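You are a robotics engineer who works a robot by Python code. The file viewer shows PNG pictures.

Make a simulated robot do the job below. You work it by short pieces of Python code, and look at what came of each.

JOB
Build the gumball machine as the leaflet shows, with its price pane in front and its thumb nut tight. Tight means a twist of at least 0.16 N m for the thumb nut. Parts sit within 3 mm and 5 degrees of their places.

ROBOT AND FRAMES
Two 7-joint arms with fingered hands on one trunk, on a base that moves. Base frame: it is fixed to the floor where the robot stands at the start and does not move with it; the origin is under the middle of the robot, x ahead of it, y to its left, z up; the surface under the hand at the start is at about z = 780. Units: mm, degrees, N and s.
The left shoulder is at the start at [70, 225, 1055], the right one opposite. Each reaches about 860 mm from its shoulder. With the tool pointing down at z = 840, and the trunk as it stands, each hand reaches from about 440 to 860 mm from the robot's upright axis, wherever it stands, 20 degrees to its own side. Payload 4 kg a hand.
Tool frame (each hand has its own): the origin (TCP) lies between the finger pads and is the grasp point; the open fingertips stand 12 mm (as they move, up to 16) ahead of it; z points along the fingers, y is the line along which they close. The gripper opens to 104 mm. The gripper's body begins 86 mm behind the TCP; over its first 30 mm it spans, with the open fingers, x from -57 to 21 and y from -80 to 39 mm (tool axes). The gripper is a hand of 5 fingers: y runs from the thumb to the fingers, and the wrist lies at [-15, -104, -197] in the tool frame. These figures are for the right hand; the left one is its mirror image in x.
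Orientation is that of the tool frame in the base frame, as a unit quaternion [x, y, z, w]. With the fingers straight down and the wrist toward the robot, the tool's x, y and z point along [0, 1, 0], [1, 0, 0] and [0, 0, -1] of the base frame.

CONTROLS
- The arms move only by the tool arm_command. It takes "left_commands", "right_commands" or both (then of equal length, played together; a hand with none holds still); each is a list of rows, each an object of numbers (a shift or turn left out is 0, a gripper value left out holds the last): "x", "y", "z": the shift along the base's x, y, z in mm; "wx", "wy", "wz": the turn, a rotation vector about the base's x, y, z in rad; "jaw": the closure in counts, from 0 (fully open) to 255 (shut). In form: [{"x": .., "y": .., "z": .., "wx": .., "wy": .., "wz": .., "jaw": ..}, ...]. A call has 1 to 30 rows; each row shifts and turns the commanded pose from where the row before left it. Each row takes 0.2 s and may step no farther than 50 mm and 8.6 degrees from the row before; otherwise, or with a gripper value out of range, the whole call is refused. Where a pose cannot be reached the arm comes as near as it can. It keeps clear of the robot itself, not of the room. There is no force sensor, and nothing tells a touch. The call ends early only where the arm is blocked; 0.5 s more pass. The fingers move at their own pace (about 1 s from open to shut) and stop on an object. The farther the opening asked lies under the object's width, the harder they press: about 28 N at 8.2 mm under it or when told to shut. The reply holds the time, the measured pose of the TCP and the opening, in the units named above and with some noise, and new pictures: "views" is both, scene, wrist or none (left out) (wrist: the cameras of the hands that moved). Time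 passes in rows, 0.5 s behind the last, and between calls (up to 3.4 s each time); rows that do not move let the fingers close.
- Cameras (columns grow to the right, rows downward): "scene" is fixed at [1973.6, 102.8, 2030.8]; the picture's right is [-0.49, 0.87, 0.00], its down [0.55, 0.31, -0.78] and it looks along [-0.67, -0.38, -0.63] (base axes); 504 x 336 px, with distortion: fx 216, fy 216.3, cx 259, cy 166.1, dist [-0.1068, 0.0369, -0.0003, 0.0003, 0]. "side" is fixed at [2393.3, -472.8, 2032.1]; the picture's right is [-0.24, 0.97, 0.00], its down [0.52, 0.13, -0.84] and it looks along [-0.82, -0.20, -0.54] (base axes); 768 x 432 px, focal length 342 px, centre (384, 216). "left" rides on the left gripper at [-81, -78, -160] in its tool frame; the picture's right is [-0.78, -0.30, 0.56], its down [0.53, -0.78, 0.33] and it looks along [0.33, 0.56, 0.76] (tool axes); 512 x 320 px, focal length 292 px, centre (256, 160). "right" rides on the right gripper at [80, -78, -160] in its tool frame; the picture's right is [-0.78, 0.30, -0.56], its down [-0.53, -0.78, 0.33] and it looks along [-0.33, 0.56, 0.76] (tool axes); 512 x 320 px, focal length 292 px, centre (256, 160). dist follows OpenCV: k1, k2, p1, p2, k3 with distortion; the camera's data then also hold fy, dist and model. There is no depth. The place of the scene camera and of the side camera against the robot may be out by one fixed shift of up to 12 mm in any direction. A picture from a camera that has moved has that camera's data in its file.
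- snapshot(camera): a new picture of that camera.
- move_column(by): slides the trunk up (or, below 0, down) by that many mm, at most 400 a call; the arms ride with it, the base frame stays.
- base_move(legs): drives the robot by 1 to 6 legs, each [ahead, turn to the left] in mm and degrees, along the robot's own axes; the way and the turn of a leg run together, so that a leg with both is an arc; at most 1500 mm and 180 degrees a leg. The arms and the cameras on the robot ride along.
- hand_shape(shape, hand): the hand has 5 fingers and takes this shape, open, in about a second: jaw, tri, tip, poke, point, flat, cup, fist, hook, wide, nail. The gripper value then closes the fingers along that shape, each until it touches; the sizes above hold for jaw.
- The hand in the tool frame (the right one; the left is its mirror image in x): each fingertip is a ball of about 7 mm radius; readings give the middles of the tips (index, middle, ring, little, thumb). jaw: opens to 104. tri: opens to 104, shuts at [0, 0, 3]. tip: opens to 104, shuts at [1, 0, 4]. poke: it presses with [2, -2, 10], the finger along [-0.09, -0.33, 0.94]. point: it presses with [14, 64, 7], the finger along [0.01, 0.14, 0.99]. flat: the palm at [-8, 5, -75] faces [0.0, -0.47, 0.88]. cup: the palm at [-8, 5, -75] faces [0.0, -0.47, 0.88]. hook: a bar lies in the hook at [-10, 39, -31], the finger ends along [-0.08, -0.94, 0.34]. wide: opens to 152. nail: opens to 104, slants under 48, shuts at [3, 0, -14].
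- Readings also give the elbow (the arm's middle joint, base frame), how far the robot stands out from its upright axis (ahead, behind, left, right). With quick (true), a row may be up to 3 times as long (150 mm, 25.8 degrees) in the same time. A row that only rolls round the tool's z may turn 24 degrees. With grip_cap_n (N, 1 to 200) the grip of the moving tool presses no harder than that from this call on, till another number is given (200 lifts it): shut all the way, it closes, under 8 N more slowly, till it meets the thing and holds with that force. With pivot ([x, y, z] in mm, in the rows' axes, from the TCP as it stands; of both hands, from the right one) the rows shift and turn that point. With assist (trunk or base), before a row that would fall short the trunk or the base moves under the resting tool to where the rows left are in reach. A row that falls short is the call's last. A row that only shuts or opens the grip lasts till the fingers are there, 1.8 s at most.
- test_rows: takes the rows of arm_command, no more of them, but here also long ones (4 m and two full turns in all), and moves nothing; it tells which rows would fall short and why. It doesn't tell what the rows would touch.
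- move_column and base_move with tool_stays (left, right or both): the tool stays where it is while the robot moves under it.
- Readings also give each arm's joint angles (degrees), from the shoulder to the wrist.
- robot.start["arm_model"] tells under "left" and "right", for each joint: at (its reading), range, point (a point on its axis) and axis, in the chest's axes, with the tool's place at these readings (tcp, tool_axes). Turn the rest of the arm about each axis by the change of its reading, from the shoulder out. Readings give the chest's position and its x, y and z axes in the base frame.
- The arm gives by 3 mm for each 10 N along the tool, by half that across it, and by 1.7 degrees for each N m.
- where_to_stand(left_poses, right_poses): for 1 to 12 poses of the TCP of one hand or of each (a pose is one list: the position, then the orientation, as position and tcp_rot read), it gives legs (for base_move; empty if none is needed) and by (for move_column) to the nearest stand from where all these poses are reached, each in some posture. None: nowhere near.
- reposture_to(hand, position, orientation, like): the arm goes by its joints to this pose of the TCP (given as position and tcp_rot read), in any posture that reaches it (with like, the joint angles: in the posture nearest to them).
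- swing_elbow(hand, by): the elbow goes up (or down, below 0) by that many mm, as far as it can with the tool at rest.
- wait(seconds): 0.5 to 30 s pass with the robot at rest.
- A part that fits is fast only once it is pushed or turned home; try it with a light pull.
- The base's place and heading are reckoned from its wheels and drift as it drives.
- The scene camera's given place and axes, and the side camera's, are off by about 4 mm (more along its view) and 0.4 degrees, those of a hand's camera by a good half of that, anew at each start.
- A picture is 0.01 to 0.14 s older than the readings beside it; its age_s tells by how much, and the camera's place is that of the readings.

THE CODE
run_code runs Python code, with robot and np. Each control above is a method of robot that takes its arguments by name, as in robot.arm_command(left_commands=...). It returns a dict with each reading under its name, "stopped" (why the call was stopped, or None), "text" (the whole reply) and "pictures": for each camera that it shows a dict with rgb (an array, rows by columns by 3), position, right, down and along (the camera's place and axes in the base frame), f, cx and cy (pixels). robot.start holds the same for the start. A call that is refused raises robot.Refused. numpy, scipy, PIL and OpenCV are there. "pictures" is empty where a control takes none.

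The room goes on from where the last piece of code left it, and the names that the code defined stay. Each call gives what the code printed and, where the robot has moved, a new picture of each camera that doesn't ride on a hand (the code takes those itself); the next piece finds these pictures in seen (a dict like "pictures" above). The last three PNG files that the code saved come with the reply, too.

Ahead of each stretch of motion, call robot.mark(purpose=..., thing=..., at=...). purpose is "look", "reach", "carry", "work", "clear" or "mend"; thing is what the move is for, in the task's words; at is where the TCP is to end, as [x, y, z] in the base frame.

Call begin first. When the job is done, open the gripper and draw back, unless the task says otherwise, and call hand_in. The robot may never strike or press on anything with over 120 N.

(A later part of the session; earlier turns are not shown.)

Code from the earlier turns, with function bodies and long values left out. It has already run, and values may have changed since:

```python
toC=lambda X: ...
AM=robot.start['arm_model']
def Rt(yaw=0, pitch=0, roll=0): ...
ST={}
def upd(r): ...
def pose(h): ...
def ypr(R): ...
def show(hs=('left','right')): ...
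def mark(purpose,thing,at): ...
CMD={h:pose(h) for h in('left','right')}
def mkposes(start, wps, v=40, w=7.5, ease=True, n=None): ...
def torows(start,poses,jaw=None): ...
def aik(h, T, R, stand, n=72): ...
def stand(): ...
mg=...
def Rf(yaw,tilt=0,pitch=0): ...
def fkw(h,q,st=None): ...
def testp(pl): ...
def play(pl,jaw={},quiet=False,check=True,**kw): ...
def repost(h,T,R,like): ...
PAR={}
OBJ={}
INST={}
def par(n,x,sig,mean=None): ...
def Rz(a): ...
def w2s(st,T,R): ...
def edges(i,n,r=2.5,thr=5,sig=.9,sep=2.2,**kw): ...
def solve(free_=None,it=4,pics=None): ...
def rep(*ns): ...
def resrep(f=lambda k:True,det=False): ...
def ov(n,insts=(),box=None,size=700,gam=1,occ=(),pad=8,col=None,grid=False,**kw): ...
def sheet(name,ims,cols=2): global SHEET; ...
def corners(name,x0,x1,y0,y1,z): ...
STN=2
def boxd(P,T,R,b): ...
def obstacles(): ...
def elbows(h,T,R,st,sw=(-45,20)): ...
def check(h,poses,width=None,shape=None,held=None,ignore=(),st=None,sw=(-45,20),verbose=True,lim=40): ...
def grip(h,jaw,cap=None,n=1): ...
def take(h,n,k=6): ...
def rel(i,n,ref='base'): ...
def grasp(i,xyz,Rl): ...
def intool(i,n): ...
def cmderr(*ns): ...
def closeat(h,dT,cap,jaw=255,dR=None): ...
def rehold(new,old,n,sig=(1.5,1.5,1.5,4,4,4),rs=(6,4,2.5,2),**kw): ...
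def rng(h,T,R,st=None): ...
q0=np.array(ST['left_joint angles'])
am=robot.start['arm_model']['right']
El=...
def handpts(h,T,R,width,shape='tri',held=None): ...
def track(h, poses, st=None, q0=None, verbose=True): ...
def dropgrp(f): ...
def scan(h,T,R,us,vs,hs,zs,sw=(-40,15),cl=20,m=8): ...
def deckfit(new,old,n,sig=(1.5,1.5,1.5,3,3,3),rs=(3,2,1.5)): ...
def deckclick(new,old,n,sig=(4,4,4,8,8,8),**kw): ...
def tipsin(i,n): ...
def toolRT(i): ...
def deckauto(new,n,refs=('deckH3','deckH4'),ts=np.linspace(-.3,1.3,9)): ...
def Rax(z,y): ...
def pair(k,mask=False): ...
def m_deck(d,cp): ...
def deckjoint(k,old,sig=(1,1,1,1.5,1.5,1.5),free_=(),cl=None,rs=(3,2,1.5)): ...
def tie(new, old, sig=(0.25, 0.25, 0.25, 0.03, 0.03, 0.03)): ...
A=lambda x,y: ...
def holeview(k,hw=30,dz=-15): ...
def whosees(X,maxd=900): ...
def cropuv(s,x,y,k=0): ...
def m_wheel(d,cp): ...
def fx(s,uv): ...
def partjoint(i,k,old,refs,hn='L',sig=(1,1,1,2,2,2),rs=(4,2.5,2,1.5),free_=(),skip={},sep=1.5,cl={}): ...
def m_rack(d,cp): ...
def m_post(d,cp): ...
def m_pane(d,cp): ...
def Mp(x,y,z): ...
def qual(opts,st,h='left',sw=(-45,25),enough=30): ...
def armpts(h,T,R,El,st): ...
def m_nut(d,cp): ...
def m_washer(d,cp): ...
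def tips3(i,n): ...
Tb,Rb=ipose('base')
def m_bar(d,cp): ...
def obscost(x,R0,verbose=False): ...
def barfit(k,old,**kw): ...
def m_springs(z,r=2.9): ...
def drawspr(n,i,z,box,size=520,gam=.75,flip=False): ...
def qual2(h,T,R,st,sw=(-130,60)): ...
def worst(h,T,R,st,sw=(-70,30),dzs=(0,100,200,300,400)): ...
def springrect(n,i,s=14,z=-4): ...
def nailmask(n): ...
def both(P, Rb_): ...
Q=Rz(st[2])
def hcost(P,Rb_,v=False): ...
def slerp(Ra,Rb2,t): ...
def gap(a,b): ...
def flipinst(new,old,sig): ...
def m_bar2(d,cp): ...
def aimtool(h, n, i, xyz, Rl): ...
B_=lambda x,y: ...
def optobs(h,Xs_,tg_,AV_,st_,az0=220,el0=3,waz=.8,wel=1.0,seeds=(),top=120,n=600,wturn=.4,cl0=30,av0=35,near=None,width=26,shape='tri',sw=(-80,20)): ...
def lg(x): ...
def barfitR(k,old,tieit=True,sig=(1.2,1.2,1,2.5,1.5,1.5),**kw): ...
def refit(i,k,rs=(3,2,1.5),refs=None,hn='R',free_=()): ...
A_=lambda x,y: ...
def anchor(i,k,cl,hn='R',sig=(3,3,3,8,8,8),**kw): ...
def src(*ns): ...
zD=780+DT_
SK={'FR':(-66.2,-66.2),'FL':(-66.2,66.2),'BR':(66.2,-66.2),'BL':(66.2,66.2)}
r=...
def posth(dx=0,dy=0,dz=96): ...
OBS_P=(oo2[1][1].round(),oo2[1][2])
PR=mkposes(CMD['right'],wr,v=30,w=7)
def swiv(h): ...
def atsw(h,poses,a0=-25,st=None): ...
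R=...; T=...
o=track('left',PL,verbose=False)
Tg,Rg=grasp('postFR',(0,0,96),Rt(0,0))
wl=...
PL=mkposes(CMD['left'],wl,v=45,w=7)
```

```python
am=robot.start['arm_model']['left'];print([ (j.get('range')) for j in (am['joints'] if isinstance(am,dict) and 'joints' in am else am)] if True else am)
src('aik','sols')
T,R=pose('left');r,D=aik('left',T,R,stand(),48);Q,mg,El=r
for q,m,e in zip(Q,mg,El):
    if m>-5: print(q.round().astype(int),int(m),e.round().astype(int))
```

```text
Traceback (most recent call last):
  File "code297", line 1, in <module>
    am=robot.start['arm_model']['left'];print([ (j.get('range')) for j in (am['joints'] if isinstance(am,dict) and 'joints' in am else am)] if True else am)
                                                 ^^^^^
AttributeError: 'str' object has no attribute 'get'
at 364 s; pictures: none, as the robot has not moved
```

```python
print(str(robot.start['arm_model']['left'])[:1200])
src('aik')
T,R=pose('left');r,D=aik('left',T,R,stand(),48);Q,mg,El=r
for q,m,e in zip(Q,mg,El):
    if m>-8: print(q.round().astype(int),int(m),e.round().astype(int))
```

```text
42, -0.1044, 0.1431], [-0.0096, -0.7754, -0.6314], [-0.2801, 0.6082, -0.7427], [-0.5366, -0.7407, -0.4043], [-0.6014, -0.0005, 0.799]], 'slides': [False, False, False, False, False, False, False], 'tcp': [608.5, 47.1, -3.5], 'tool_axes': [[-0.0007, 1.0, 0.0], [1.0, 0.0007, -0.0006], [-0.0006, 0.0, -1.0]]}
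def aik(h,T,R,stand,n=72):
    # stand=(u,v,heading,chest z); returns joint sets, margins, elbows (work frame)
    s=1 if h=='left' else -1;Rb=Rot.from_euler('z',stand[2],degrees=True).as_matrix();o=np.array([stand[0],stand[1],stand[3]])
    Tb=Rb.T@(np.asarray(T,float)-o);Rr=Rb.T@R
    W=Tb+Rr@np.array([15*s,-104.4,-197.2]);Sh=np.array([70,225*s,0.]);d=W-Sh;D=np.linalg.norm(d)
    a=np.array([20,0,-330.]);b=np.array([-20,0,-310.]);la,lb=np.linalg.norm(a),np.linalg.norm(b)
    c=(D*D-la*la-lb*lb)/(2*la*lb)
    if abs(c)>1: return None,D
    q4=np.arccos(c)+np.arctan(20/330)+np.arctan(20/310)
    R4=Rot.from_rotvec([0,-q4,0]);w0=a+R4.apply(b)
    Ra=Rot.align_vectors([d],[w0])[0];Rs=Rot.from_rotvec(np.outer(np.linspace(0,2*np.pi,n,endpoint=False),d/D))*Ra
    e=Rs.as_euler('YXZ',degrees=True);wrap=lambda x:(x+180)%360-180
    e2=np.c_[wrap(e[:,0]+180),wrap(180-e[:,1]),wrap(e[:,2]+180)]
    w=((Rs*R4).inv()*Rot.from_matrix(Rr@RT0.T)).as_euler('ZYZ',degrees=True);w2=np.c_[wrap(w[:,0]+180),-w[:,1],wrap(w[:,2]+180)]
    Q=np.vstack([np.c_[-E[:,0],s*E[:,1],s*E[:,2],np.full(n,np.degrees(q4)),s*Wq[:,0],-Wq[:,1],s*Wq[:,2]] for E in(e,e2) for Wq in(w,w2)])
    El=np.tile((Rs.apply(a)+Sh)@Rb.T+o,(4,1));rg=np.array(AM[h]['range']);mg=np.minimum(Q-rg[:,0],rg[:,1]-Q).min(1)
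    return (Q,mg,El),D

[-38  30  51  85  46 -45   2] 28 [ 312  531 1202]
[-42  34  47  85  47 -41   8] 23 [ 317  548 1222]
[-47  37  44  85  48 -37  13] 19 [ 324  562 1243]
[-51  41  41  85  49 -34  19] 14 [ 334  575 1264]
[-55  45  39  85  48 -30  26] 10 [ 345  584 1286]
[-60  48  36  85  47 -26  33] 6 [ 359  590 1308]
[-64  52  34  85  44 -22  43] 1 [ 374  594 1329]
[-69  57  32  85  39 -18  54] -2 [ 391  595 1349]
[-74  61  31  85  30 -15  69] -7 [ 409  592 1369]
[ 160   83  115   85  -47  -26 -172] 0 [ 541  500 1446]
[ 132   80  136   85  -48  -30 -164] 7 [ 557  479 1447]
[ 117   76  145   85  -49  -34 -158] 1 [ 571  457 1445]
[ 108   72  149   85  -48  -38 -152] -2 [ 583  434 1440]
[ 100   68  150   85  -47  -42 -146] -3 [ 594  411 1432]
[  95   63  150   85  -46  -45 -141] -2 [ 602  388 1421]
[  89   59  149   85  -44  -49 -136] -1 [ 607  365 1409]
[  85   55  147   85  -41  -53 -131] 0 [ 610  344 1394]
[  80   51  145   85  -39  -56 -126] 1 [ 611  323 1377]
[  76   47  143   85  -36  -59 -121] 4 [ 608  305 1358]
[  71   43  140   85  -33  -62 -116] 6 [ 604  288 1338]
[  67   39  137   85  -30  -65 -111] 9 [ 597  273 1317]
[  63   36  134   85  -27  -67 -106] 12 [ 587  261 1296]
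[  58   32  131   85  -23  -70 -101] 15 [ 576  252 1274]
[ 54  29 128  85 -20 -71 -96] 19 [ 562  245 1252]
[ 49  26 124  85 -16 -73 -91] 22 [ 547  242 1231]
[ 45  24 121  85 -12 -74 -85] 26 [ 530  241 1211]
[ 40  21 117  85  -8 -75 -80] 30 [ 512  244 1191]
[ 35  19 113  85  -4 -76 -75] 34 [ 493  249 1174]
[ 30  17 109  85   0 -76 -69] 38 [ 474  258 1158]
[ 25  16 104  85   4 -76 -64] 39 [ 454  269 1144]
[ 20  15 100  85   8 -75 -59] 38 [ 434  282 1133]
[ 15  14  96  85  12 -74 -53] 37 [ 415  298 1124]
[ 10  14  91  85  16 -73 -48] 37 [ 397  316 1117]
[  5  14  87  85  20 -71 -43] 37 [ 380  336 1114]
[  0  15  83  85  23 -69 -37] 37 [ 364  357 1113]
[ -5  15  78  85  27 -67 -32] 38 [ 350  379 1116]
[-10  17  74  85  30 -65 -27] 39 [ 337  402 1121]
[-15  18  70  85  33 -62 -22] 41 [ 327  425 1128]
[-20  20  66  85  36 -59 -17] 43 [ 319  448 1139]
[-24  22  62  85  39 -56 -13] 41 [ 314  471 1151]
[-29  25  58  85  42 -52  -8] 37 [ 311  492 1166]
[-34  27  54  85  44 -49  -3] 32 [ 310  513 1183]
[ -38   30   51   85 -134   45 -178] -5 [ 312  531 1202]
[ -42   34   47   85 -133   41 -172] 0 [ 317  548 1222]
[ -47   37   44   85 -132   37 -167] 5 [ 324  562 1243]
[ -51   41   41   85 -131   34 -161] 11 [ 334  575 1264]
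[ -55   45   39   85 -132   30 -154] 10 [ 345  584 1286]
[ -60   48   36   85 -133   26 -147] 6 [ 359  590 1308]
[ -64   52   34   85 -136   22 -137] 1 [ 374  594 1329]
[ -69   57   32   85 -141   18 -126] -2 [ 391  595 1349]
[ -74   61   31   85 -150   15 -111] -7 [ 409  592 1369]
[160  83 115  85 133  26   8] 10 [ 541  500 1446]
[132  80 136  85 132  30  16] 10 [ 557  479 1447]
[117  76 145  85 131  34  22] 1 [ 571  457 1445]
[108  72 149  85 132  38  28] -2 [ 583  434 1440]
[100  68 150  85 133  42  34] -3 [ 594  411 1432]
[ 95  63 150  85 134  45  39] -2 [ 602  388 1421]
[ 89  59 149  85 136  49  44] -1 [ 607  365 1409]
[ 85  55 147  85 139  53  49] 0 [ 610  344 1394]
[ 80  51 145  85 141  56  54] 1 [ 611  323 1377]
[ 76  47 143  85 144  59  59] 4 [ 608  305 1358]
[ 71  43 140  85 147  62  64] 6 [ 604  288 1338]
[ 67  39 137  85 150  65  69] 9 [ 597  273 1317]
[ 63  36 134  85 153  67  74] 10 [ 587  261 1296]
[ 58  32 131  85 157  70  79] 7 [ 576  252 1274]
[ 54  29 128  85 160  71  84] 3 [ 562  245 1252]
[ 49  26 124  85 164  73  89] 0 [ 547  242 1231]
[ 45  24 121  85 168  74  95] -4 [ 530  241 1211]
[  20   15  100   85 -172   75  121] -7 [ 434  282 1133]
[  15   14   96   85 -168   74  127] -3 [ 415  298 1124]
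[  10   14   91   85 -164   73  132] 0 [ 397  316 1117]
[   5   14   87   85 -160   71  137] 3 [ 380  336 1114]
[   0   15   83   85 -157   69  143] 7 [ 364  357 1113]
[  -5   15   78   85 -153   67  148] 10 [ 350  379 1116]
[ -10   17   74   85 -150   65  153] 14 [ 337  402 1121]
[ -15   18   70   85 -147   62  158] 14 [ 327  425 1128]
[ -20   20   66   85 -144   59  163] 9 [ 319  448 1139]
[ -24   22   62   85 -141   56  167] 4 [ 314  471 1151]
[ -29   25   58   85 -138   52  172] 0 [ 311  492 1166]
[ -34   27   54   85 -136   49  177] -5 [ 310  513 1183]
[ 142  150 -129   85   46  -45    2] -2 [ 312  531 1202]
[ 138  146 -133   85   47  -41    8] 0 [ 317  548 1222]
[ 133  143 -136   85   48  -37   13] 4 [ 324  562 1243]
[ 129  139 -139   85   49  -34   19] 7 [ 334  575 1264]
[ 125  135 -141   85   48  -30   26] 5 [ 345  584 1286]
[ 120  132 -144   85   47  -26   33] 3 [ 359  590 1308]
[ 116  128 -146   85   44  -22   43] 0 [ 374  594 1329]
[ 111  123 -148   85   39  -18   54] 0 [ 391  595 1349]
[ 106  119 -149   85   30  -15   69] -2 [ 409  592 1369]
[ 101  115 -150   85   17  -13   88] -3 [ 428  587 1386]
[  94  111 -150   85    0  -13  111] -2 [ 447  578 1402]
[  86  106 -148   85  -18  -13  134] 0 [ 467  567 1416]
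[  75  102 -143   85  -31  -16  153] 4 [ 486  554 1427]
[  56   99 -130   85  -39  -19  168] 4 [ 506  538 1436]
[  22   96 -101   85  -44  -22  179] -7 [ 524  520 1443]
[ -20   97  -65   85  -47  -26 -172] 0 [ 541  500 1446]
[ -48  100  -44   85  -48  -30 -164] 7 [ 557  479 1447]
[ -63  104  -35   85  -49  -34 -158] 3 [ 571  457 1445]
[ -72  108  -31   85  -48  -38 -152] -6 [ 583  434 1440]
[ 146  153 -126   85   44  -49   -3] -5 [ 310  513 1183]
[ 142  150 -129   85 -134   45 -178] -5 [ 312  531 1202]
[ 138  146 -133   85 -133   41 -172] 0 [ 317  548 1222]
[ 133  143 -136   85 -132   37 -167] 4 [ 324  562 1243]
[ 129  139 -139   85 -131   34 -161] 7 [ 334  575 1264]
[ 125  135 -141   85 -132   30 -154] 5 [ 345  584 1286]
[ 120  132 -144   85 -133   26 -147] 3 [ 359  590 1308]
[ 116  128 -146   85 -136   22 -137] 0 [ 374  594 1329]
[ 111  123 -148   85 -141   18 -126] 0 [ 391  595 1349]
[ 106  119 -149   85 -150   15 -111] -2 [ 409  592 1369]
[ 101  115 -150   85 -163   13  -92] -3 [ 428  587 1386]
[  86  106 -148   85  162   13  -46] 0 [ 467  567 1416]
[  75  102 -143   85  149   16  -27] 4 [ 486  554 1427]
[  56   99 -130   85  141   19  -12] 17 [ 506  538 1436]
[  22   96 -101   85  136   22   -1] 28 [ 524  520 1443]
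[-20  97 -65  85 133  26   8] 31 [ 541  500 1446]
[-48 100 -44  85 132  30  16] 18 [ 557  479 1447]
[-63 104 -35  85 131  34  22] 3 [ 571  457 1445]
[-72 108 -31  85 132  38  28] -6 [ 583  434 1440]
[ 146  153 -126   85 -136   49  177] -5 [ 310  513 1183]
at 364 s; pictures: none, as the robot has not moved
```

```python
print(AM['left']['range'])
for dz in (0,20,55,100,150):
    for yaw in (0,-5):
        r,D=aik('left',Tg+[0,0,dz],Rz(yaw)@Rg,stand(),180);Q,mg,El=r;ok=(np.abs(Q-[45,97,-120,80,-40,-20,165]).max(1)<45);i=np.where(ok)[0][mg[ok].argmax()];print(dz,yaw,Q[i].round(),round(mg[i],1))
Pd=mkposes(CMD['left'],[(Tg,Rg)],v=15)
print(robot.test_rows(left_commands=torows(CMD['left'],Pd+[(Tg+[0,0,10],Rg),(Tg+[0,0,30],Rg),(Tg+[0,-10,70],Rg)]))['text'][:400])
q0=[39.6,32.8,-72.6,84.9,-24.7,-25.6,76.3];o=track('left',PL,q0=q0,verbose=False);print([x[0].round().astype(int).tolist() for x in o[::3]])
sheet('a.png',[ov('L136',['postFR','rack'],(260,180,380,280),900,gam=.8),ov('L136',[],(260,180,380,280),900,gam=.8)],2)
```

```text
[[-66.0, 170.0], [-23.0, 147.0], [-147.0, 147.0], [2.0, 144.0], [-164.0, 164.0], [-115.0, 115.0], [-172.0, 172.0]]
Traceback (most recent call last):
  File "code299", line 4, in <module>
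    r,D=aik('left',Tg+[0,0,dz],Rz(yaw)@Rg,stand(),180);Q,mg,El=r;ok=(np.abs(Q-[45,97,-120,80,-40,-20,165]).max(1)<45);i=np.where(ok)[0][mg[ok].argmax()];print(dz,yaw,Q[i].round(),round(mg[i],1))
                                                                                                                                        ~~~~~~~~~~~~~^^
ValueError: attempt to get argmax of an empty sequence
at 364 s; pictures: none, as the robot has not moved
```

```python
for dz in (0,20,55,100,150):
    r,D=aik('left',Tg+[0,0,dz],Rg,stand(),90);Q,mg,El=r;ok=(El[:,2]>1380)&(mg>0)&(Q[:,2]<0);print(dz,[(q.round().astype(int).tolist(),int(m)) for q,m in zip(Q[ok],mg[ok])])
Pd=mkposes(CMD['left'],[(Tg,Rg)],v=15)
print(robot.test_rows(left_commands=torows(CMD['left'],Pd+[(Tg+[0,0,10],Rg),(Tg+[0,0,30],Rg),(Tg+[0,-10,70],Rg)]))['text'][:600])
q0=[39.6,32.8,-72.6,84.9,-24.7,-25.6,76.3];o=track('left',PL,q0=q0,verbose=False);print([x[0].round().astype(int).tolist() for x in o[::3]])
sheet('a.png',[ov('L136',['postFR','rack'],(260,180,380,280),900,gam=.8),ov('L136',[],(260,180,380,280),900,gam=.8)],2)
```

```text
0 [([42, 86, -128, 74, -50, -25, -169], 2), ([-42, 84, -35, 74, 133, 20, -2], 24), ([-23, 86, -57, 74, 131, 22, 3], 32), ([11, 86, -94, 74, 131, 23, 7], 33), ([42, 86, -128, 74, 130, 25, 11], 18)]
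20 []
55 [([79, 103, -145, 84, -29, -14, 150], 1), ([72, 101, -141, 84, -35, -16, 159], 5), ([62, 99, -134, 84, -39, -17, 167], 4), ([-21, 97, -65, 84, -48, -25, -171], 1), ([-38, 98, -51, 84, -49, -27, -167], 5), ([-50, 100, -42, 84, -50, -29, -163], 9), ([-58, 102, -36, 84, -50, -31, -159], 7), ([-65, 104, -33, 84, -50, -33, -156], 1), ([79, 103, -145, 84, 151, 14, -30], 1), ([72, 101, -141, 84, 145, 16, -21], 5), ([62, 99, -134, 84, 141, 17, -13], 12), ([47, 97, -123, 84, 137, 19, -6], 24), ([27, 96, -106, 84, 135, 21, 0], 29), ([2, 96, -84, 84, 133, 23, 5], 31), ([-21, 97, -65, 84, 132, 25, 9], 32), ([-38, 98, -51, 84, 131, 27, 13], 28), ([-50, 100, -42, 84, 130, 29, 17], 16), ([-58, 102, -36, 84, 130, 31, 21], 7), ([-65, 104, -33, 84, 130, 33, 24], 1)]
100 [([98, 122, -137, 91, 44, -19, 55], 10), ([94, 120, -136, 91, 40, -17, 62], 10), ([90, 118, -136, 91, 35, -16, 70], 11), ([86, 116, -135, 91, 28, -14, 80], 12), ([81, 114, -133, 91, 20, -13, 91], 13), ([76, 112, -132, 91, 9, -12, 104], 15), ([70, 110, -129, 91, -2, -12, 119], 18), ([63, 108, -126, 91, -13, -12, 133], 21), ([56, 107, -121, 91, -22, -13, 145], 25), ([47, 106, -116, 91, -30, -14, 156], 15), ([37, 105, -109, 91, -37, -16, 166], 6), ([-9, 104, -76, 91, -49, -24, -169], 2), ([-19, 105, -69, 91, -51, -27, -165], 7), ([-29, 106, -63, 91, -51, -29, -161], 11), ([-37, 107, -57, 91, -52, -31, -157], 14), ([-44, 109, -53, 91, -52, -33, -154], 18), ([-51, 111, -50, 91, -52, -36, -151], 15), ([-56, 113, -48, 91, -52, -38, -148], 9), ([-61, 114, -46, 91, -51, -40, -145], 4), ([98, 122, -137, 91, -136, 19, -125], 10), ([94, 120, -136, 91, -140, 17, -118], 10), ([90, 118, -136, 91, -145, 16, -110], 11), ([86, 116, -135, 91, -152, 14, -100], 12), ([81, 114, -133, 91, -160, 13, -89], 3), ([56, 107, -121, 91, 158, 13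, -35], 6), ([47, 106, -116, 91, 150, 14, -24], 14), ([37, 105, -109, 91, 143, 16, -14], 20), ([26, 104, -101, 91, 139, 18, -7], 25), ([15, 103, -93, 91, 135, 20, 0], 28), ([3, 104, -84, 91, 133, 22, 6], 31), ([-9, 104, -76, 91, 131, 24, 11], 33), ([-19, 105, -69, 91, 129, 27, 15], 34), ([-29, 106, -63, 91, 129, 29, 19], 35), ([-37, 107, -57, 91, 128, 31, 23], 29), ([-44, 109, -53, 91, 128, 33, 26], 21), ([-51, 111, -50, 91, 128, 36, 29], 15), ([-56, 113, -48, 91, 128, 38, 32], 9), ([-61, 114, -46, 91, 129, 40, 35], 4)]
150 [([99, 129, -125, 97, 56, -30, 37], 18), ([96, 127, -125, 97, 55, -27, 40], 19), ([92, 126, -125, 97, 54, -25, 44], 21), ([87, 124, -124, 97, 52, -22, 49], 23), ([83, 122, -123, 97, 50, -20, 54], 23), ([78, 121, -122, 97, 47, -18, 61], 25), ([73, 119, -120, 97, 42, -16, 69], 26), ([68, 118, -118, 97, 35, -14, 78], 28), ([62, 116, -116, 97, 26, -12, 90], 30), ([56, 115, -113, 97, 14, -11, 105], 31), ([50, 114, -110, 97, 1, -11, 121], 32), ([43, 113, -107, 97, -13, -11, 137], 33), ([36, 113, -103, 97, -25, -12, 152], 19), ([28, 112, -99, 97, -34, -13, 164], 7), ([5, 112, -85, 97, -50, -20, -172], 0), ([-3, 112, -80, 97, -52, -22, -166], 5), ([-11, 113, -76, 97, -54, -25, -161], 10), ([-18, 113, -73, 97, -55, -27, -157], 14), ([-25, 114, -69, 97, -56, -30, -154], 18), ([-31, 116, -66, 97, -56, -32, -150], 21), ([-37, 117, -63, 97, -56, -35, -147], 24), ([-42, 118, -61, 97, -56, -37, -144], 23), ([-48, 120, -59, 97, -56, -40, -142], 18), ([-53, 121, -58, 97, -55, -42, -139], 13), ([-57, 123, -57, 97, -54, -45, -136], 8), ([-62, 124, -56, 97, -54, -47, -134], 4), ([-66, 126, -55, 97, -53, -50, -131], 0), ([99, 129, -125, 97, -124, 30, -143], 18), ([96, 127, -125, 97, -125, 27, -140], 19), ([92, 126, -125, 97, -126, 25, -136], 21), ([87, 124, -124, 97, -128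, 22, -131], 23), ([83, 122, -123, 97, -130, 20, -126], 23), ([78, 121, -122, 97, -133, 18, -119], 25), ([73, 119, -120, 97, -138, 16, -111], 25), ([68, 118, -118, 97, -145, 14, -102], 18), ([62, 116, -116, 97, -154, 12, -90], 9), ([36, 113, -103, 97, 155, 12, -28], 8), ([28, 112, -99, 97, 146, 13, -16], 18), ([20, 112, -94, 97, 139, 15, -6], 25), ([12, 112, -89, 97, 134, 18, 2], 30), ([5, 112, -85, 97, 130, 20, 8], 33), ([-3, 112, -80, 97, 128, 22, 14], 34), ([-11, 113, -76, 97, 126, 25, 19], 34), ([-18, 113, -73, 97, 125, 27, 23], 33), ([-25, 114, -69, 97, 124, 30, 26], 32), ([-31, 116, -66, 97, 124, 32, 30], 31), ([-37, 117, -63, 97, 124, 35, 33], 29), ([-42, 118, -61, 97, 124, 37, 36], 23), ([-48, 120, -59, 97, 124, 40, 38], 18), ([-53, 121, -58, 97, 125, 42, 41], 13), ([-57, 123, -57, 97, 126, 45, 44], 8), ([-62, 124, -56, 97, 126, 47, 46], 4), ([-66, 126, -55, 97, 127, 50, 49], 0)]
left hand would fall short: row 3, 4, 5 (row 3: joint 3, 7 at its end (1 is at the shoulder); short by 15.0 mm and 0.0 degrees; another posture of the arm reaches the last pose; with assist the robot looks for a place from which the rows are in reach)
left fingertips at the last pose, as now bent (base frame): [[915.0, 177.0, 961.0], [862.0, 209.0, 1010.0], [865.0, 225.0, 1018.0], [868.0, 235.0, 1025.0], [808.0, 222.0, 961.0]]
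[[41, 36, -75, 87, -21, -26, 76], [43, 54, -77, 98, -5, -28, 74], [38, 68, -75, 102, 2, -28, 79], [40, 82, -83, 104, 4, -26, 90], [77, 94, -128, 104, 0, -25, 106], [74, 102, -129, 97, 4, -20, 110], [67, 100, -138, 84, -37, -16, 163]]
at 366 s; pictures: scene, side, a.png
```

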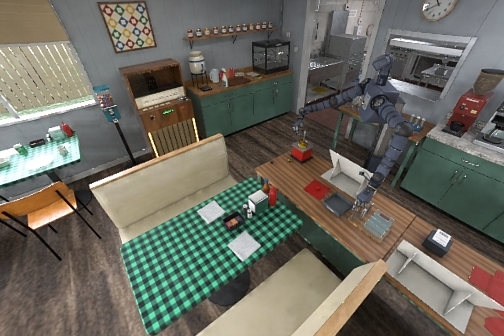

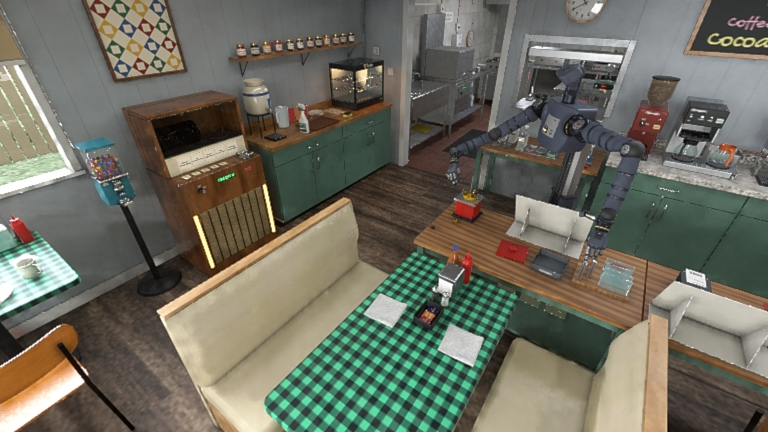

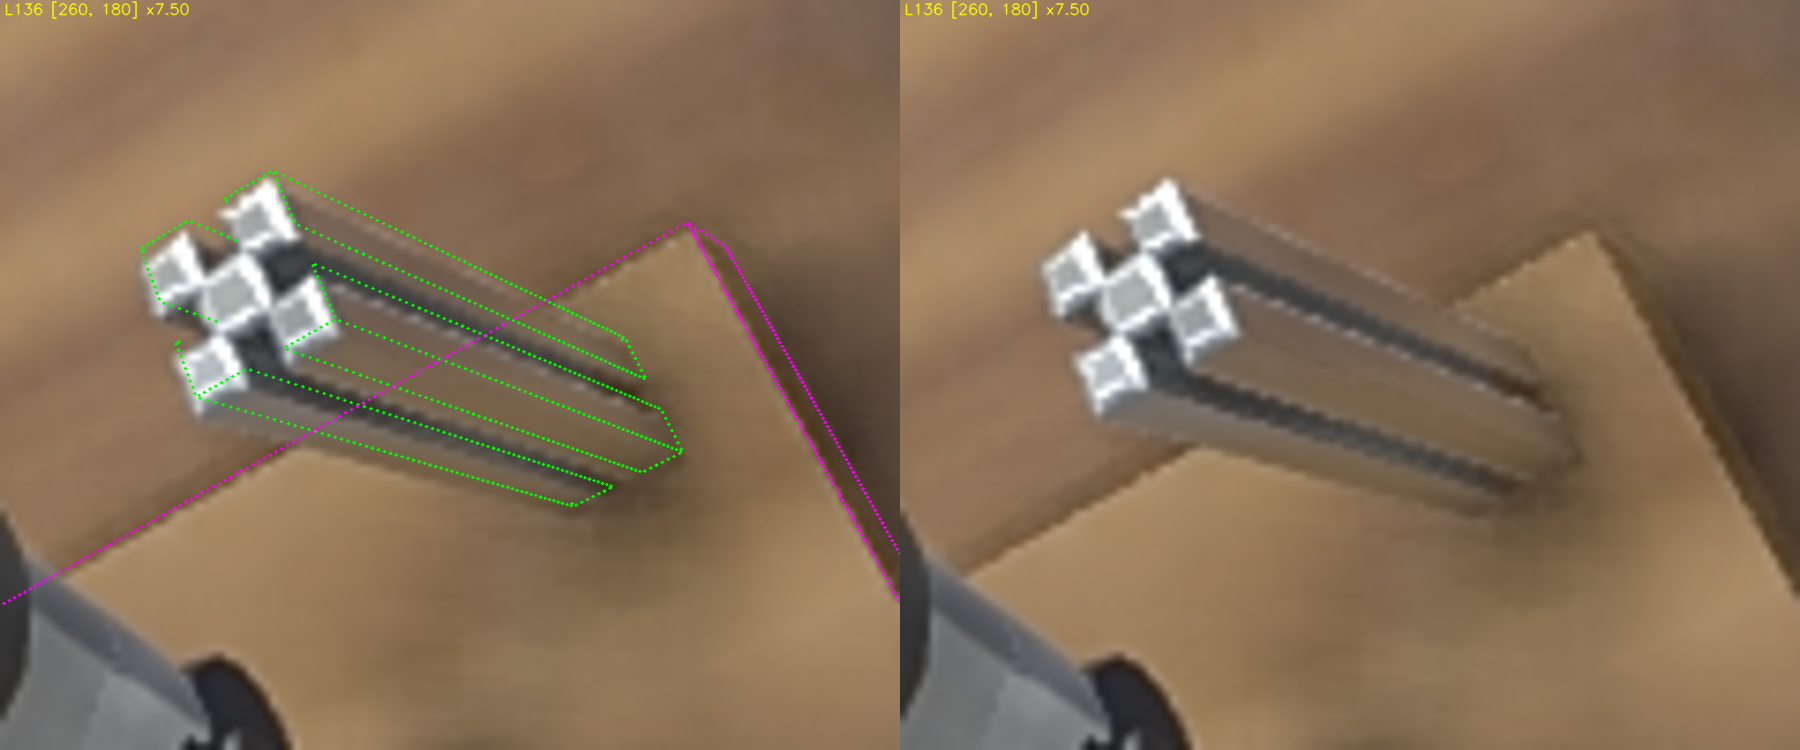

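```python
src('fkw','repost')
def toMach(Tg,Rg,Tm,Rm,lift=45,zmid=1030,umid=700):
    y0=ypr(Rg)[0];y1=ypr(Rm)[0]
    return [(Tg+[0,0,lift],Rg),(np.array([(Tg[0]+umid)/2,400,zmid-20]),Rt(y0+(y1-y0)*.15)),(np.array([umid,150,zmid+10]),Rt(y0+(y1-y0)*.55)),(np.array([(umid+Tm[0])/2+20,-80,Tm[2]+25]),Rt(y0+(y1-y0)*.9)),(Tm,Rm)]
Tm,Rm=w2s(STN,Mp(66.2,66.2,zD+96+22),Rb@Rt(-90))
for q0 in ([-29,25,58,85,42,-52,-8],[-15,18,70,85,33,-62,-22]):
    P1=mkposes((Tg,Rg),toMach(Tg,Rg,Tm,Rm),v=45,w=7);o=track('left',P1,q0=q0,verbose=False)
    for x,p in list(zip(o,P1))[::3]+[(o[-1],P1[-1])]:
        A=armpts('left',*p,x[2],stand());print(x[0].round().astype(int),int(x[1]),x[2].round().astype(int),'leaf',int((boxd(A[:,:3],*obstacles()['leaf'][0])-50).min()))
    o=track('left',P1[::-1],q0=o[-1][0],verbose=False);print('back',o[-1][0].round(),min(x[1] for x in o))
```

```text
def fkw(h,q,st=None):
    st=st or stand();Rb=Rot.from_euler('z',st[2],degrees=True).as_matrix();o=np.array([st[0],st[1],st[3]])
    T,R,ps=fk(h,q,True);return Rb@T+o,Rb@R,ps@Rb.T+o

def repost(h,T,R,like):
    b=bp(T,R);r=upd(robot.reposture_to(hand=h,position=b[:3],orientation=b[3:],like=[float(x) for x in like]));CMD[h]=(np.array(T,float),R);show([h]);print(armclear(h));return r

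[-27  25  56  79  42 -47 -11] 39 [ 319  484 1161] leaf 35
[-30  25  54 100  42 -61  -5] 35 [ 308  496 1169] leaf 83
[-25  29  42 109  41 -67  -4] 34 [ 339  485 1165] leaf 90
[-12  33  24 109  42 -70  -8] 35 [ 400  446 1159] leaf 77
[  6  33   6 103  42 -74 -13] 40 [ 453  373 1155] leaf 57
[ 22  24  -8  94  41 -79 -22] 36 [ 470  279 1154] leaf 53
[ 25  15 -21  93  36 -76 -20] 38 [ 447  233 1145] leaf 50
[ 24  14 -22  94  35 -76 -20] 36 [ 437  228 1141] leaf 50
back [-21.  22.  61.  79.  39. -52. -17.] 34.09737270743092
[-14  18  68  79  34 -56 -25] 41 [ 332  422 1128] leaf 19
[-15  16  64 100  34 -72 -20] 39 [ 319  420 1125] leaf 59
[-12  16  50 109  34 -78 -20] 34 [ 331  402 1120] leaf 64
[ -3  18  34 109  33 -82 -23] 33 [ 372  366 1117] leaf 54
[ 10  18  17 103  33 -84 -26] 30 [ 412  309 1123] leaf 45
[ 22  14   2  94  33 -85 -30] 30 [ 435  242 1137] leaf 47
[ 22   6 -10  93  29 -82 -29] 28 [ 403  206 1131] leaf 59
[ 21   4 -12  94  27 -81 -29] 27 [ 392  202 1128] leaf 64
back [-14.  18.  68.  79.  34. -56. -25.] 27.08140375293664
at 366 s; pictures: none, as the robot has not moved
```

```python
qa=np.array(ST['left_joint angles'])
def jpath(qa,qb,n=12):
    O=obstacles()
    for t in np.linspace(0,1,n):
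        q=qa+(np.array(qb)-qa)*t;T,R,ps=fkw('left',q);H_=handpts('left',T,R,92,'tip');A=armpts('left',T,R,ps[3],stand());P=np.vstack([H_,A])
        d={k:int(min((boxd(P[:,:3],*b)-P[:,3]).min() for b in bs)) for k,bs in O.items()};k=min(d,key=d.get)
        print(T.round().astype(int),ypr(R).round().astype(int),'elb',ps[3].round().astype(int),k,d[k],'leaf',d['leaf'])
jpath(qa,[-34,30,52,85,46,-48,0])
print()
jpath(np.array([56,115,-113,97,14,-11,105.]),[-34,36,46,97,46,-52,5])
```

```text
[722 518 950] [-1  0  0] elb [ 515  530 1440] postNR 40 leaf 116
[766 423 945] [-10   5   0] elb [ 533  510 1415] postFR 75 leaf 129
[790 335 943] [-15  10  -1] elb [ 544  493 1386] leaf 138 leaf 138
[802 262 945] [-18  13  -1] elb [ 547  480 1354] lid0 134 leaf 140
[806 210 949] [-19  15  -2] elb [ 542  471 1321] lid0 133 leaf 139
[808 182 953] [-18  15  -3] elb [ 529  466 1289] leaf 135 leaf 135
[810 179 955] [-15  13  -3] elb [ 509  467 1259] leaf 126 leaf 126
[810 201 954] [-13  10  -4] elb [ 482  472 1232] leaf 110 leaf 110
[806 247 950] [-10   6  -4] elb [ 449  480 1211] leaf 90 leaf 90
[795 314 945] [-7  3 -4] elb [ 411  492 1197] leaf 75 leaf 75
[772 401 945] [-4  1 -4] elb [ 368  505 1189] leaf 66 leaf 66
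[734 502 955] [-1  0 -2] elb [ 321  519 1190] postFR 49 leaf 69

[ 726  515 1043] [-1  0  0] elb [ 443  576 1490] postNR 130 leaf 169
[ 779  433 1056] [-12   4   3] elb [ 481  553 1481] postFR 150 leaf 215
[ 806  346 1060] [-22   6   5] elb [ 513  529 1461] postFR 198 leaf 224
[ 814  263 1060] [-30   9   5] elb [ 535  509 1432] leaf 219 leaf 219
[ 810  194 1060] [-35  11   4] elb [ 546  492 1397] leaf 210 leaf 210
[ 801  145 1060] [-37  12   2] elb [ 547  481 1359] leaf 203 leaf 203
[ 795  120 1060] [-37  13   0] elb [ 537  476 1320] leaf 201 leaf 201
[ 793  122 1058] [-35  13  -2] elb [ 517  478 1283] leaf 179 leaf 179
[ 794  152 1050] [-31  12  -4] elb [ 487  485 1251] leaf 146 leaf 146
[ 794  211 1038] [-26  10  -5] elb [ 448  497 1226] leaf 121 leaf 121
[ 784  296 1024] [-20   7  -4] elb [ 401  512 1210] leaf 106 leaf 106
[ 758  402 1016] [-14   4  -1] elb [ 349  528 1206] leaf 103 leaf 103
at 366 s; pictures: none, as the robot has not moved
```

```python
Ta=pose('left')[0];res=[]
for u in (740,790,830):
  for v in (200,280,360,440):
    for z in (950,1000):
      for yaw in (-30,-10):
        for pitch in (0,15):
          T=np.array([u,v,z*1.]);R=Rt(yaw,pitch);e=elbows('left',T,R,stand(),(-35,10))
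          if e is None: continue
          for q,a in list(zip(e[3],e[4]))[::2]:
            P=np.array([fkw('left',qa+(q-qa)*t)[0] for t in np.linspace(0,1,9)]);d=T-Ta;s=np.clip((P-Ta)@d/(d@d),0,1);dev=np.linalg.norm(P-Ta-s[:,None]*d,axis=1).max()
            L=np.linalg.norm(np.diff(P,axis=0),axis=1).sum()+np.linalg.norm(T-Tg)
            res.append((round(L),round(dev),round(P[:,2].min()),u,v,z,yaw,pitch,round(a),q.round().astype(int).tolist()))
res=[r for r in res if r[1]<170 and r[2]>935];res.sort()
for r in res[:14]: print(r)
```

```text
(445, 82, 945, 830, 440, 1000, -30, 0, 1, [-39, 64, 28, 66, 96, -35, -30])
(475, 38, 936, 830, 360, 950, -30, 0, -4, [-20, 61, 9, 67, 78, -31, -15])
(488, 100, 942, 830, 440, 950, -30, 0, -17, [-21, 54, 26, 57, 84, -41, -38])
(491, 50, 944, 830, 360, 950, -10, 0, -1, [-22, 62, 5, 74, 47, -33, 35])
(498, 53, 950, 830, 360, 1000, -30, 0, 0, [-31, 66, 18, 75, 78, -33, -8])
(508, 104, 950, 830, 440, 1000, -30, 0, -14, [-31, 57, 33, 66, 83, -44, -30])
(515, 122, 950, 830, 440, 1000, -10, 0, -3, [-40, 61, 30, 75, 62, -36, 15])
(536, 136, 944, 830, 440, 950, -10, 0, -14, [-26, 53, 25, 67, 58, -36, 5])
(541, 71, 950, 830, 360, 1000, -10, 0, -4, [-30, 63, 18, 82, 48, -40, 34])
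(544, 34, 943, 830, 280, 950, -30, 0, 2, [-7, 66, -13, 72, 65, -28, 10])
(545, 72, 946, 830, 360, 950, -30, 0, -19, [-17, 53, 19, 67, 69, -40, -19])
(556, 74, 950, 830, 360, 1000, -30, 0, -15, [-25, 58, 24, 75, 70, -42, -12])
(558, 155, 940, 790, 440, 1000, -30, 0, -14, [-39, 51, 41, 77, 78, -44, -25])
(559, 28, 950, 830, 280, 950, -10, 0, -1, [-6, 64, -13, 77, 36, -38, 51])
at 366 s; pictures: none, as the robot has not moved
```

```python
Tr,Rr=np.array([815,385,965.]),Rt(-22,0);e=elbows('left',Tr,Rr,stand(),(-22,-10));qr=e[3][len(e[3])//2];print(qr.round(),e[4])
jpath(qa,qr,8)
P=mkposes((Tr,Rr),[(Tg+[8,-25,50],Rz(-3)@Rg),(Tg+[0,0,30],Rg),(Tg,Rg)],v=35);o=track('left',P,q0=qr)
```

```text
[-28.  55.  23.  75.  63. -37.  -2.] [-19.25 -11.75]
[722 518 950] [-1  0  0] elb [ 515  530 1440] postNR 40 leaf 116
[782 434 951] [-10   6   3] elb [ 534  510 1416] postFR 67 leaf 142
[815 362 950] [-15   9   6] elb [ 543  495 1386] postFR 133 leaf 160
[829 313 948] [-18   9   8] elb [ 542  487 1353] table 149 leaf 167
[830 290 945] [-19   6   8] elb [ 530  486 1321] table 148 leaf 167
[826 294 943] [-19   2   6] elb [ 509  494 1292] table 151 leaf 159
[820 325 948] [-21  -1   3] elb [ 479  508 1270] leaf 144 leaf 144
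[815 385 965] [-22   0   0] elb [ 442  528 1258] postFR 115 leaf 132
[-32  53  26  78  61 -37   2] 33 step 4 [ 429  537 1259] [803 397 965]
[-39  50  32  82  56 -37   7] 27 step 6 [ 401  549 1256] [780 421 962]
[-42  45  36  84  53 -37  10] 24 step 4 [ 373  556 1250] [759 448 957]
[-44  41  39  85  50 -37  12] 22 step 3 [ 350  559 1245] [742 476 950]
[-45  39  41  83  49 -36  12] 21 step 2 [ 335  559 1240] [729 505 938]
[-42  37  39  78  49 -33  10] 23 step 5 [ 335  550 1228] [725 518 911]
[-40  37  37  74  50 -31   8] 26 step 3 [ 339  543 1220] [725 518 894]
at 366 s; pictures: none, as the robot has not moved
```

```python
mark('mend','post',Tr)
repost('left',Tr,Rr,qr)
print('swivel',swiv('left'))
P=mkposes(CMD['left'],[(Tg+[8,-25,50],Rz(-3)@Rg),(Tg+[0,0,30],Rg)],v=38)
check('left',P,width=60,shape='tip')
mark('reach','post',Tg)
play({'left':P},{'left':150});print('swivel',swiv('left'))
take('left','L137')
sheet('a.png',[ov('L137',['postFR','rack','postFL','postNR'],(0,0,512,320),900,gam=.8),ov('L137',['postFR','rack'],(230,150,390,300),600,gam=.8)],2)
```

```text
left [815.08 384.86 965.3 ] ypr [-21.84  -0.06   0.15] w 96.4 q [-28.6, 54.9, 23.5, 75.0, 62.6, -36.8, -0.9] elb [ 443.01  527.35 1258.5 ]
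t 371.3 chest [  71.29  192.74 1427.9 ] head -48.0 stopped None
{'cam': 582, 'wrist': 664, 'fore': 657, 'leaf': 140}
swivel -12
check 6 {'hand-postFR': (24, 5, 16), 'hand-postNR': (37, 5, 11), 'hand-postFL': (26, 5, 11)}
EXTRA {"left joints allow a turn about the tool's z of": [10.0, -160.0]}
left at [727.5 518.  920.5] ypr [-0.7 -0.2  0.1] err [ 2.1 -0.1 -3.1] [-0.   0.2  0.1] w 42.9 q [-44, 39, 39, 79, 50, -33, 12] elb [ 339  554 1238] {'cam': 649, 'wrist': 724, 'fore': 710, 'leaf': 83} n 6 t 373.3
swivel -10
at 373 s; pictures: scene, side, a.png
```

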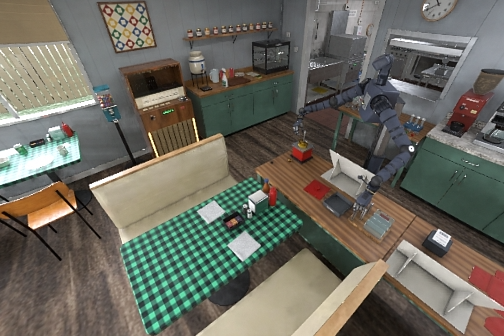

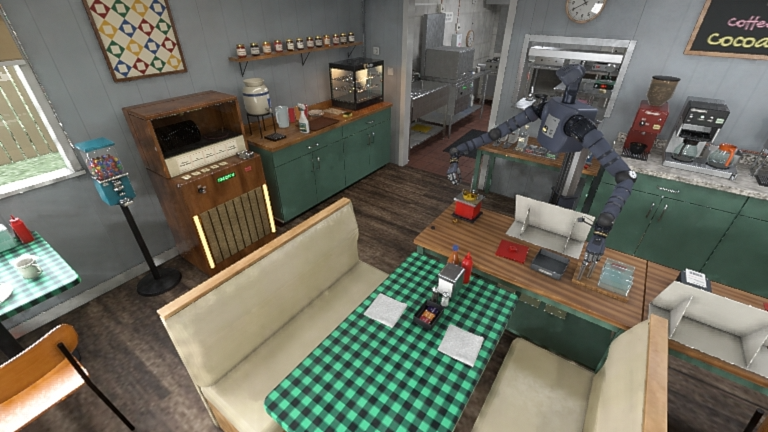

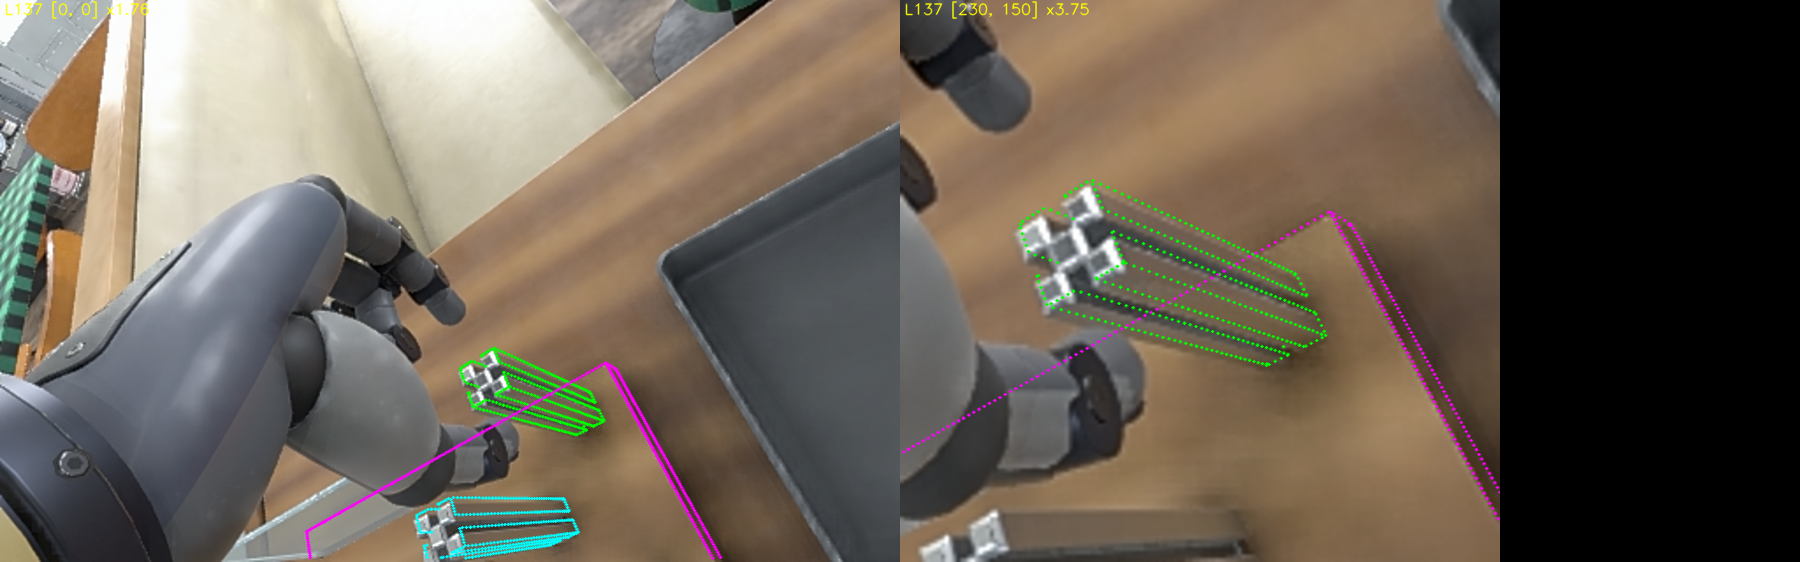

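```python
def m_post2(d,cp):
    g=m_post(d,cp);k=(d.a+d.g)/2;g['p'].update(corners('c',-k,k,-k,k,d.H));return g
OBJ['post']['fn']=m_post2
print(INST['postFR']['on'],PAR['p_rack']['x'],PAR['p_rack']['s'],PAR['pic_L137']['s'],PAR['p_postFR']['s'])
x=PAR['p_rack']['x'].copy();par('p_rack',x,(3,3,.5,1,.1,.1))
for r_ in (3,2,1.5):
    for n in ('L136','L137'):
        for i in ('postFR','postFL'): edges(i,n,r=r_,skip=('peg','b'),sep=1.5)
        edges('rack',n,r=r_,occ=['postFR','postFL','postNR','postNL'])
    solve(['p_rack','pic_L136','pic_L137'],pics=['L136','L137'],it=2)
resrep(lambda k:k[1] in('L136','L137'));rep('p_rack','pic_L136','pic_L137');cmderr('L136','L137');print(intool('postFR','L137'))
sheet('a.png',[ov('L136',['postFR','rack'],(260,180,380,280),800,gam=.8),ov('L137',['postFR','rack'],(245,180,365,280),800,gam=.8)],2)
```

```text
rack [655.48 618.11   0.     0.56   0.     0.  ] [30.   30.    0.01 10.    0.01  0.01] [0.7  0.7  0.7  0.09 0.09 0.09] [40.  40.   0.1  1.   0.2  0.2]
('postFR', 'L136', 'e') 229 med|r| 0.30 ; ('postFL', 'L136', 'e') 67 med|r| 0.32 ; ('rack', 'L136', 'e') 192 med|r| 0.16 ; ('postFR', 'L137', 'e') 269 med|r| 0.39 ; ('postFL', 'L137', 'e') 184 med|r| 0.42 ; ('rack', 'L137', 'e') 208 med|r| 0.15 ; 
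p_rack [653.75 618.     0.88   0.34  -0.12  -0.11] +- [0.53 0.52 0.38 0.09 0.06 0.07]
pic_L136 [ 0.21  0.13 -1.08  0.    0.02 -0.01] +- [0.5  0.5  0.45 0.07 0.07 0.08]
pic_L137 [-0.12 -0.12 -0.64  0.05  0.03  0.01] +- [0.5  0.5  0.43 0.07 0.07 0.08]
L136 seen-cmd [-1.57 -1.08  0.17] [ 0.25 -0.15 -0.04] reads [-2.4 -1.4  1.4] [-1.1 -1.   1.1]
L137 seen-cmd [ 2.33  0.01 -3.32] [0.06 0.24 0.07] reads [ 2.1 -0.1 -3.1] [ 2.8  0.3 -2.2]
(array([  4.71,   0.22, 121.45]), array([ 0.29, -0.35,  0.18]))
at 373 s; pictures: a.png
```

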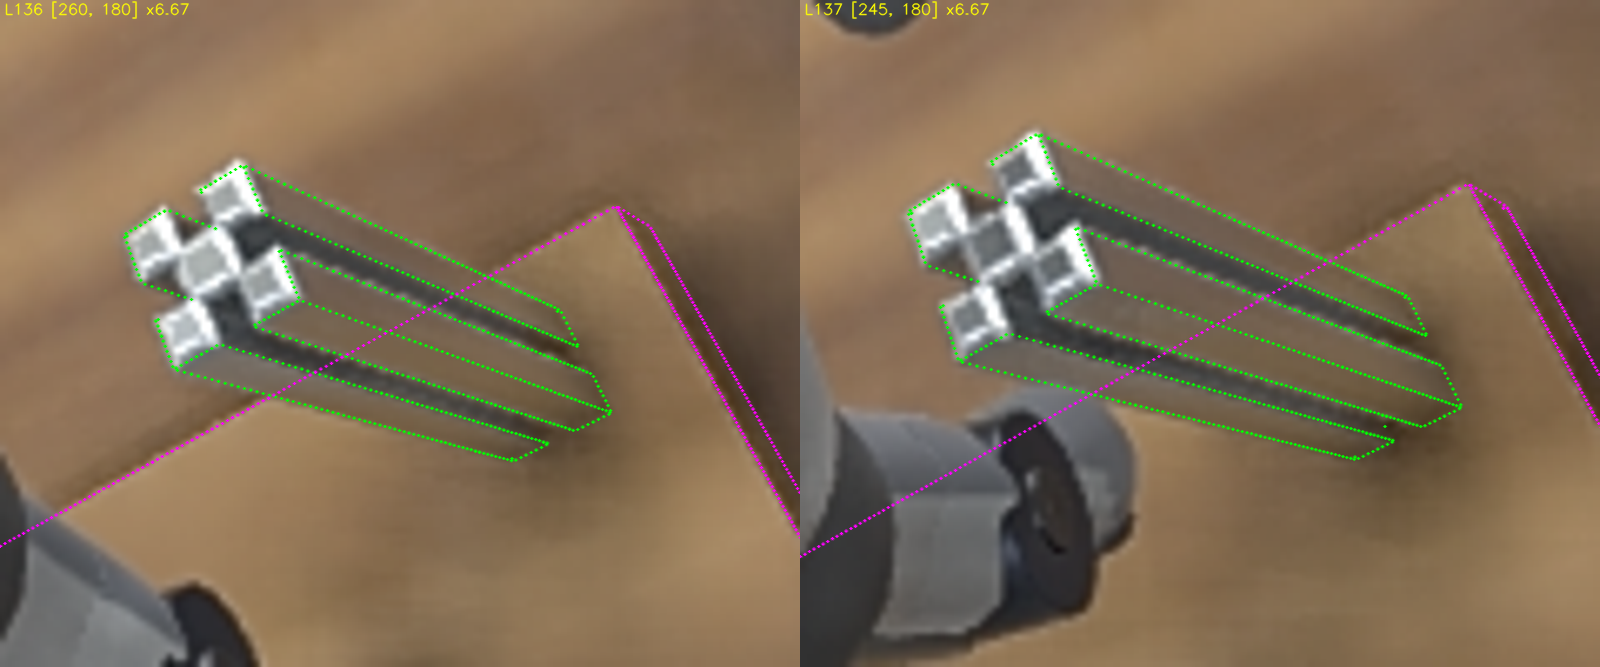

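```python
print(ST['left_fingertips'])
BIAS=np.array([.8,.8,-1.5])
Tq,Rq=aimtool('left','L137','postFR',np.array([0,.6,96])+BIAS,Rt(0,0));print(Tq,ypr(Rq),CMD['left'][0])
play({'left':mkposes(CMD['left'],[(Tq,Rq)],v=14)})
take('left','L138')
for r_ in (3,2,1.5):
    for i in ('postFR','postFL'): edges(i,'L138',r=r_,skip=('peg','b'),sep=1.5)
    edges('rack','L138',r=r_,occ=['postFR','postFL','postNR','postNL']);solve(['pic_L138'],pics=['L138'],it=2)
resrep(lambda k:k[1]=='L138');cmderr('L138');print(intool('postFR','L138'));tips3('postFR','L138')
sheet('a.png',[ov('L138',['postFR','rack'],(215,150,365,280),900,gam=.8)],2)
```

```text
[[0.1, 27.7, 4.4], [8.0, -3.6, -47.2], [25.5, -6.8, -54.6], [35.8, -7.8, -61.6], [0.1, -28.5, 3.0]]
[721.57 519.29 896.64] [-1.15  0.32 -0.03] [725.42 518.02 923.6 ]
EXTRA {"left joints allow a turn about the tool's z of": [0.0, -150.0]}
left at [722.9 520.4 895.3] ypr [-1.3  0.4  0.3] err [ 1.3  1.1 -1.3] [ 0.3 -0.1 -0.1] w 43.0 q [-42, 38, 36, 75, 50, -29, 9] elb [ 340  552 1231] {'cam': 650, 'wrist': 725, 'fore': 709, 'leaf': 65} n 3 t 374.5
('postFR', 'L138', 'e') 332 med|r| 0.32 ; ('postFL', 'L138', 'e') 264 med|r| 0.33 ; ('rack', 'L138', 'e') 258 med|r| 0.13 ; 
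L138 seen-cmd [ 3.06  0.83 -2.19] [ 0.25  0.01 -0.16] reads [ 1.3  1.1 -1.3] [ 2.8  1.  -1.6]
(array([ 1.51,  2.23, 95.62]), array([-0.23,  0.22,  0.19]))
tips in part [[29.2, 2.2, 91.3], [-2.2, 10.1, 142.8], [-27.0, 2.5, 92.5]]
at 374 s; pictures: scene, side, a.png
```

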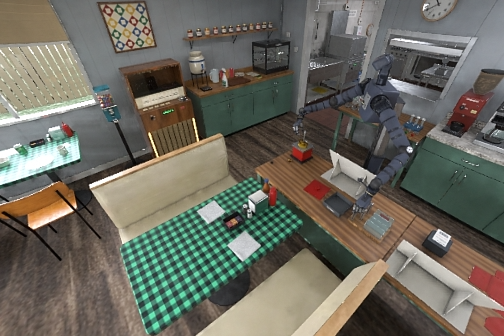

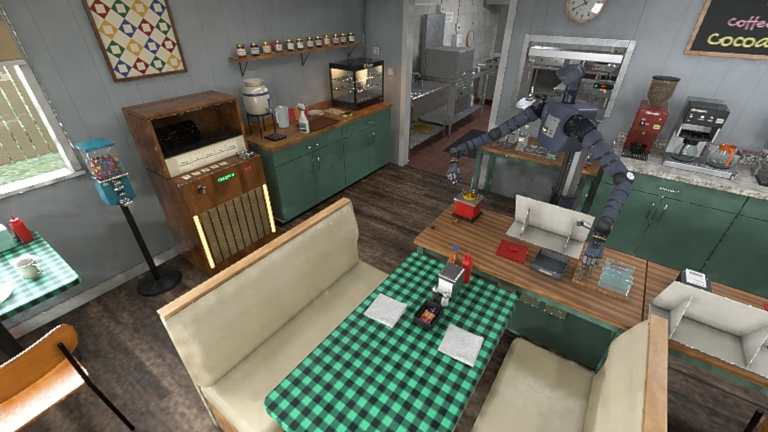

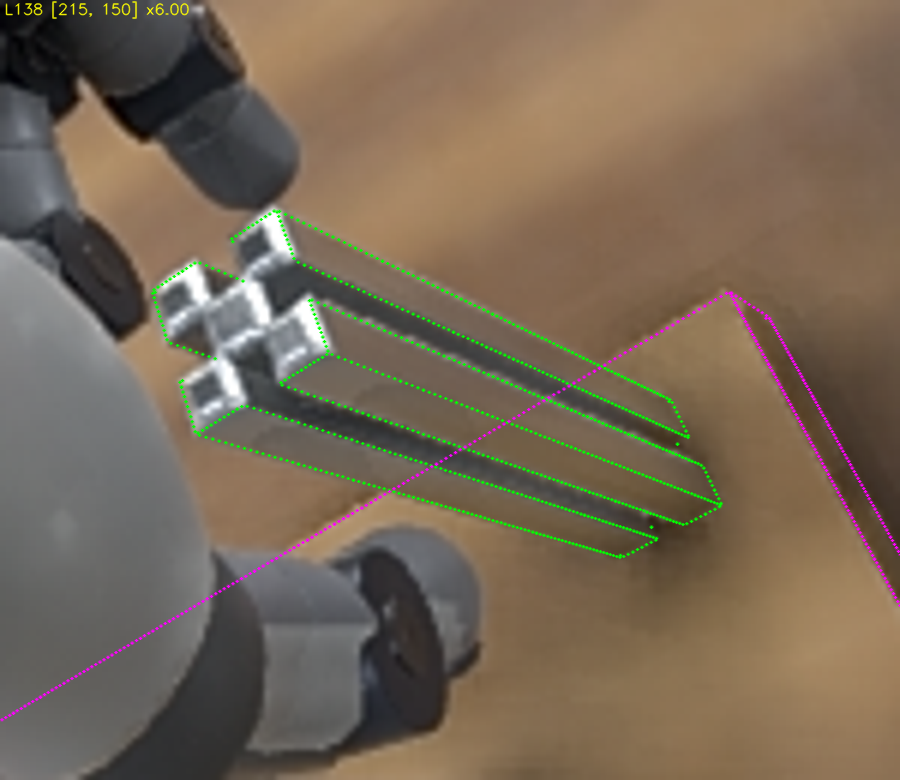

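```python
closeat('left',np.array([-.3,-1.8,0]),15)
take('left','L139')
for r_ in (3,2,1.5):
    edges('postFL','L139',r=r_,skip=('peg','b'),sep=1.5);edges('rack','L139',r=r_,occ=['postFR','postFL','postNR','postNL']);solve(['pic_L139'],pics=['L139'],it=2)
cmderr('L139');print(intool('postFR','L139'))
rehold('pA139','postFR','L139',sig=(1,1,.5,2,1,1),rs=(3,2,1.5),skip=('peg','b'),sep=1.5);tips3('pA139','L139');print(rel('pA139','L139','postFR'))
sheet('a.png',[ov('L139',['pA139','rack'],(215,150,365,280),900,gam=.8)],2)
```

```text
left w 14.3 [[-0.6, 14.0, 2.9], [8.7, -2.5, -52.4], [24.5, -7.4, -60.1], [35.2, -8.2, -66.2], [0.1, -10.9, 2.5]] t 376.8 None
L139 seen-cmd [ 2.48  1.21 -1.79] [ 0.07  0.05 -0.02] reads [1.4 0.  0.8] [ 2.5  1.3 -1.2]
(array([ 0.66,  0.8 , 96.03]), array([-0.08,  0.18,  0.01]))
('pA139', 'L139', 'e') 236 med|r| 0.20 ; 
TCP in part (array([ 2.55,  0.77, 96.09]), array([ 2.28, -0.73, -0.06])) rel (array([245.27, 746.98,  18.6 ]), array([-1.28, -0.99,  0.14]))
tips in part [[16.5, 0.7, 93.0], [0.4, 9.4, 148.5], [-8.4, 0.4, 93.7]]
(array([-0.38,  0.25, -0.09]), array([-2.36, -0.91,  0.11]))
at 377 s; pictures: scene, side, a.png
```

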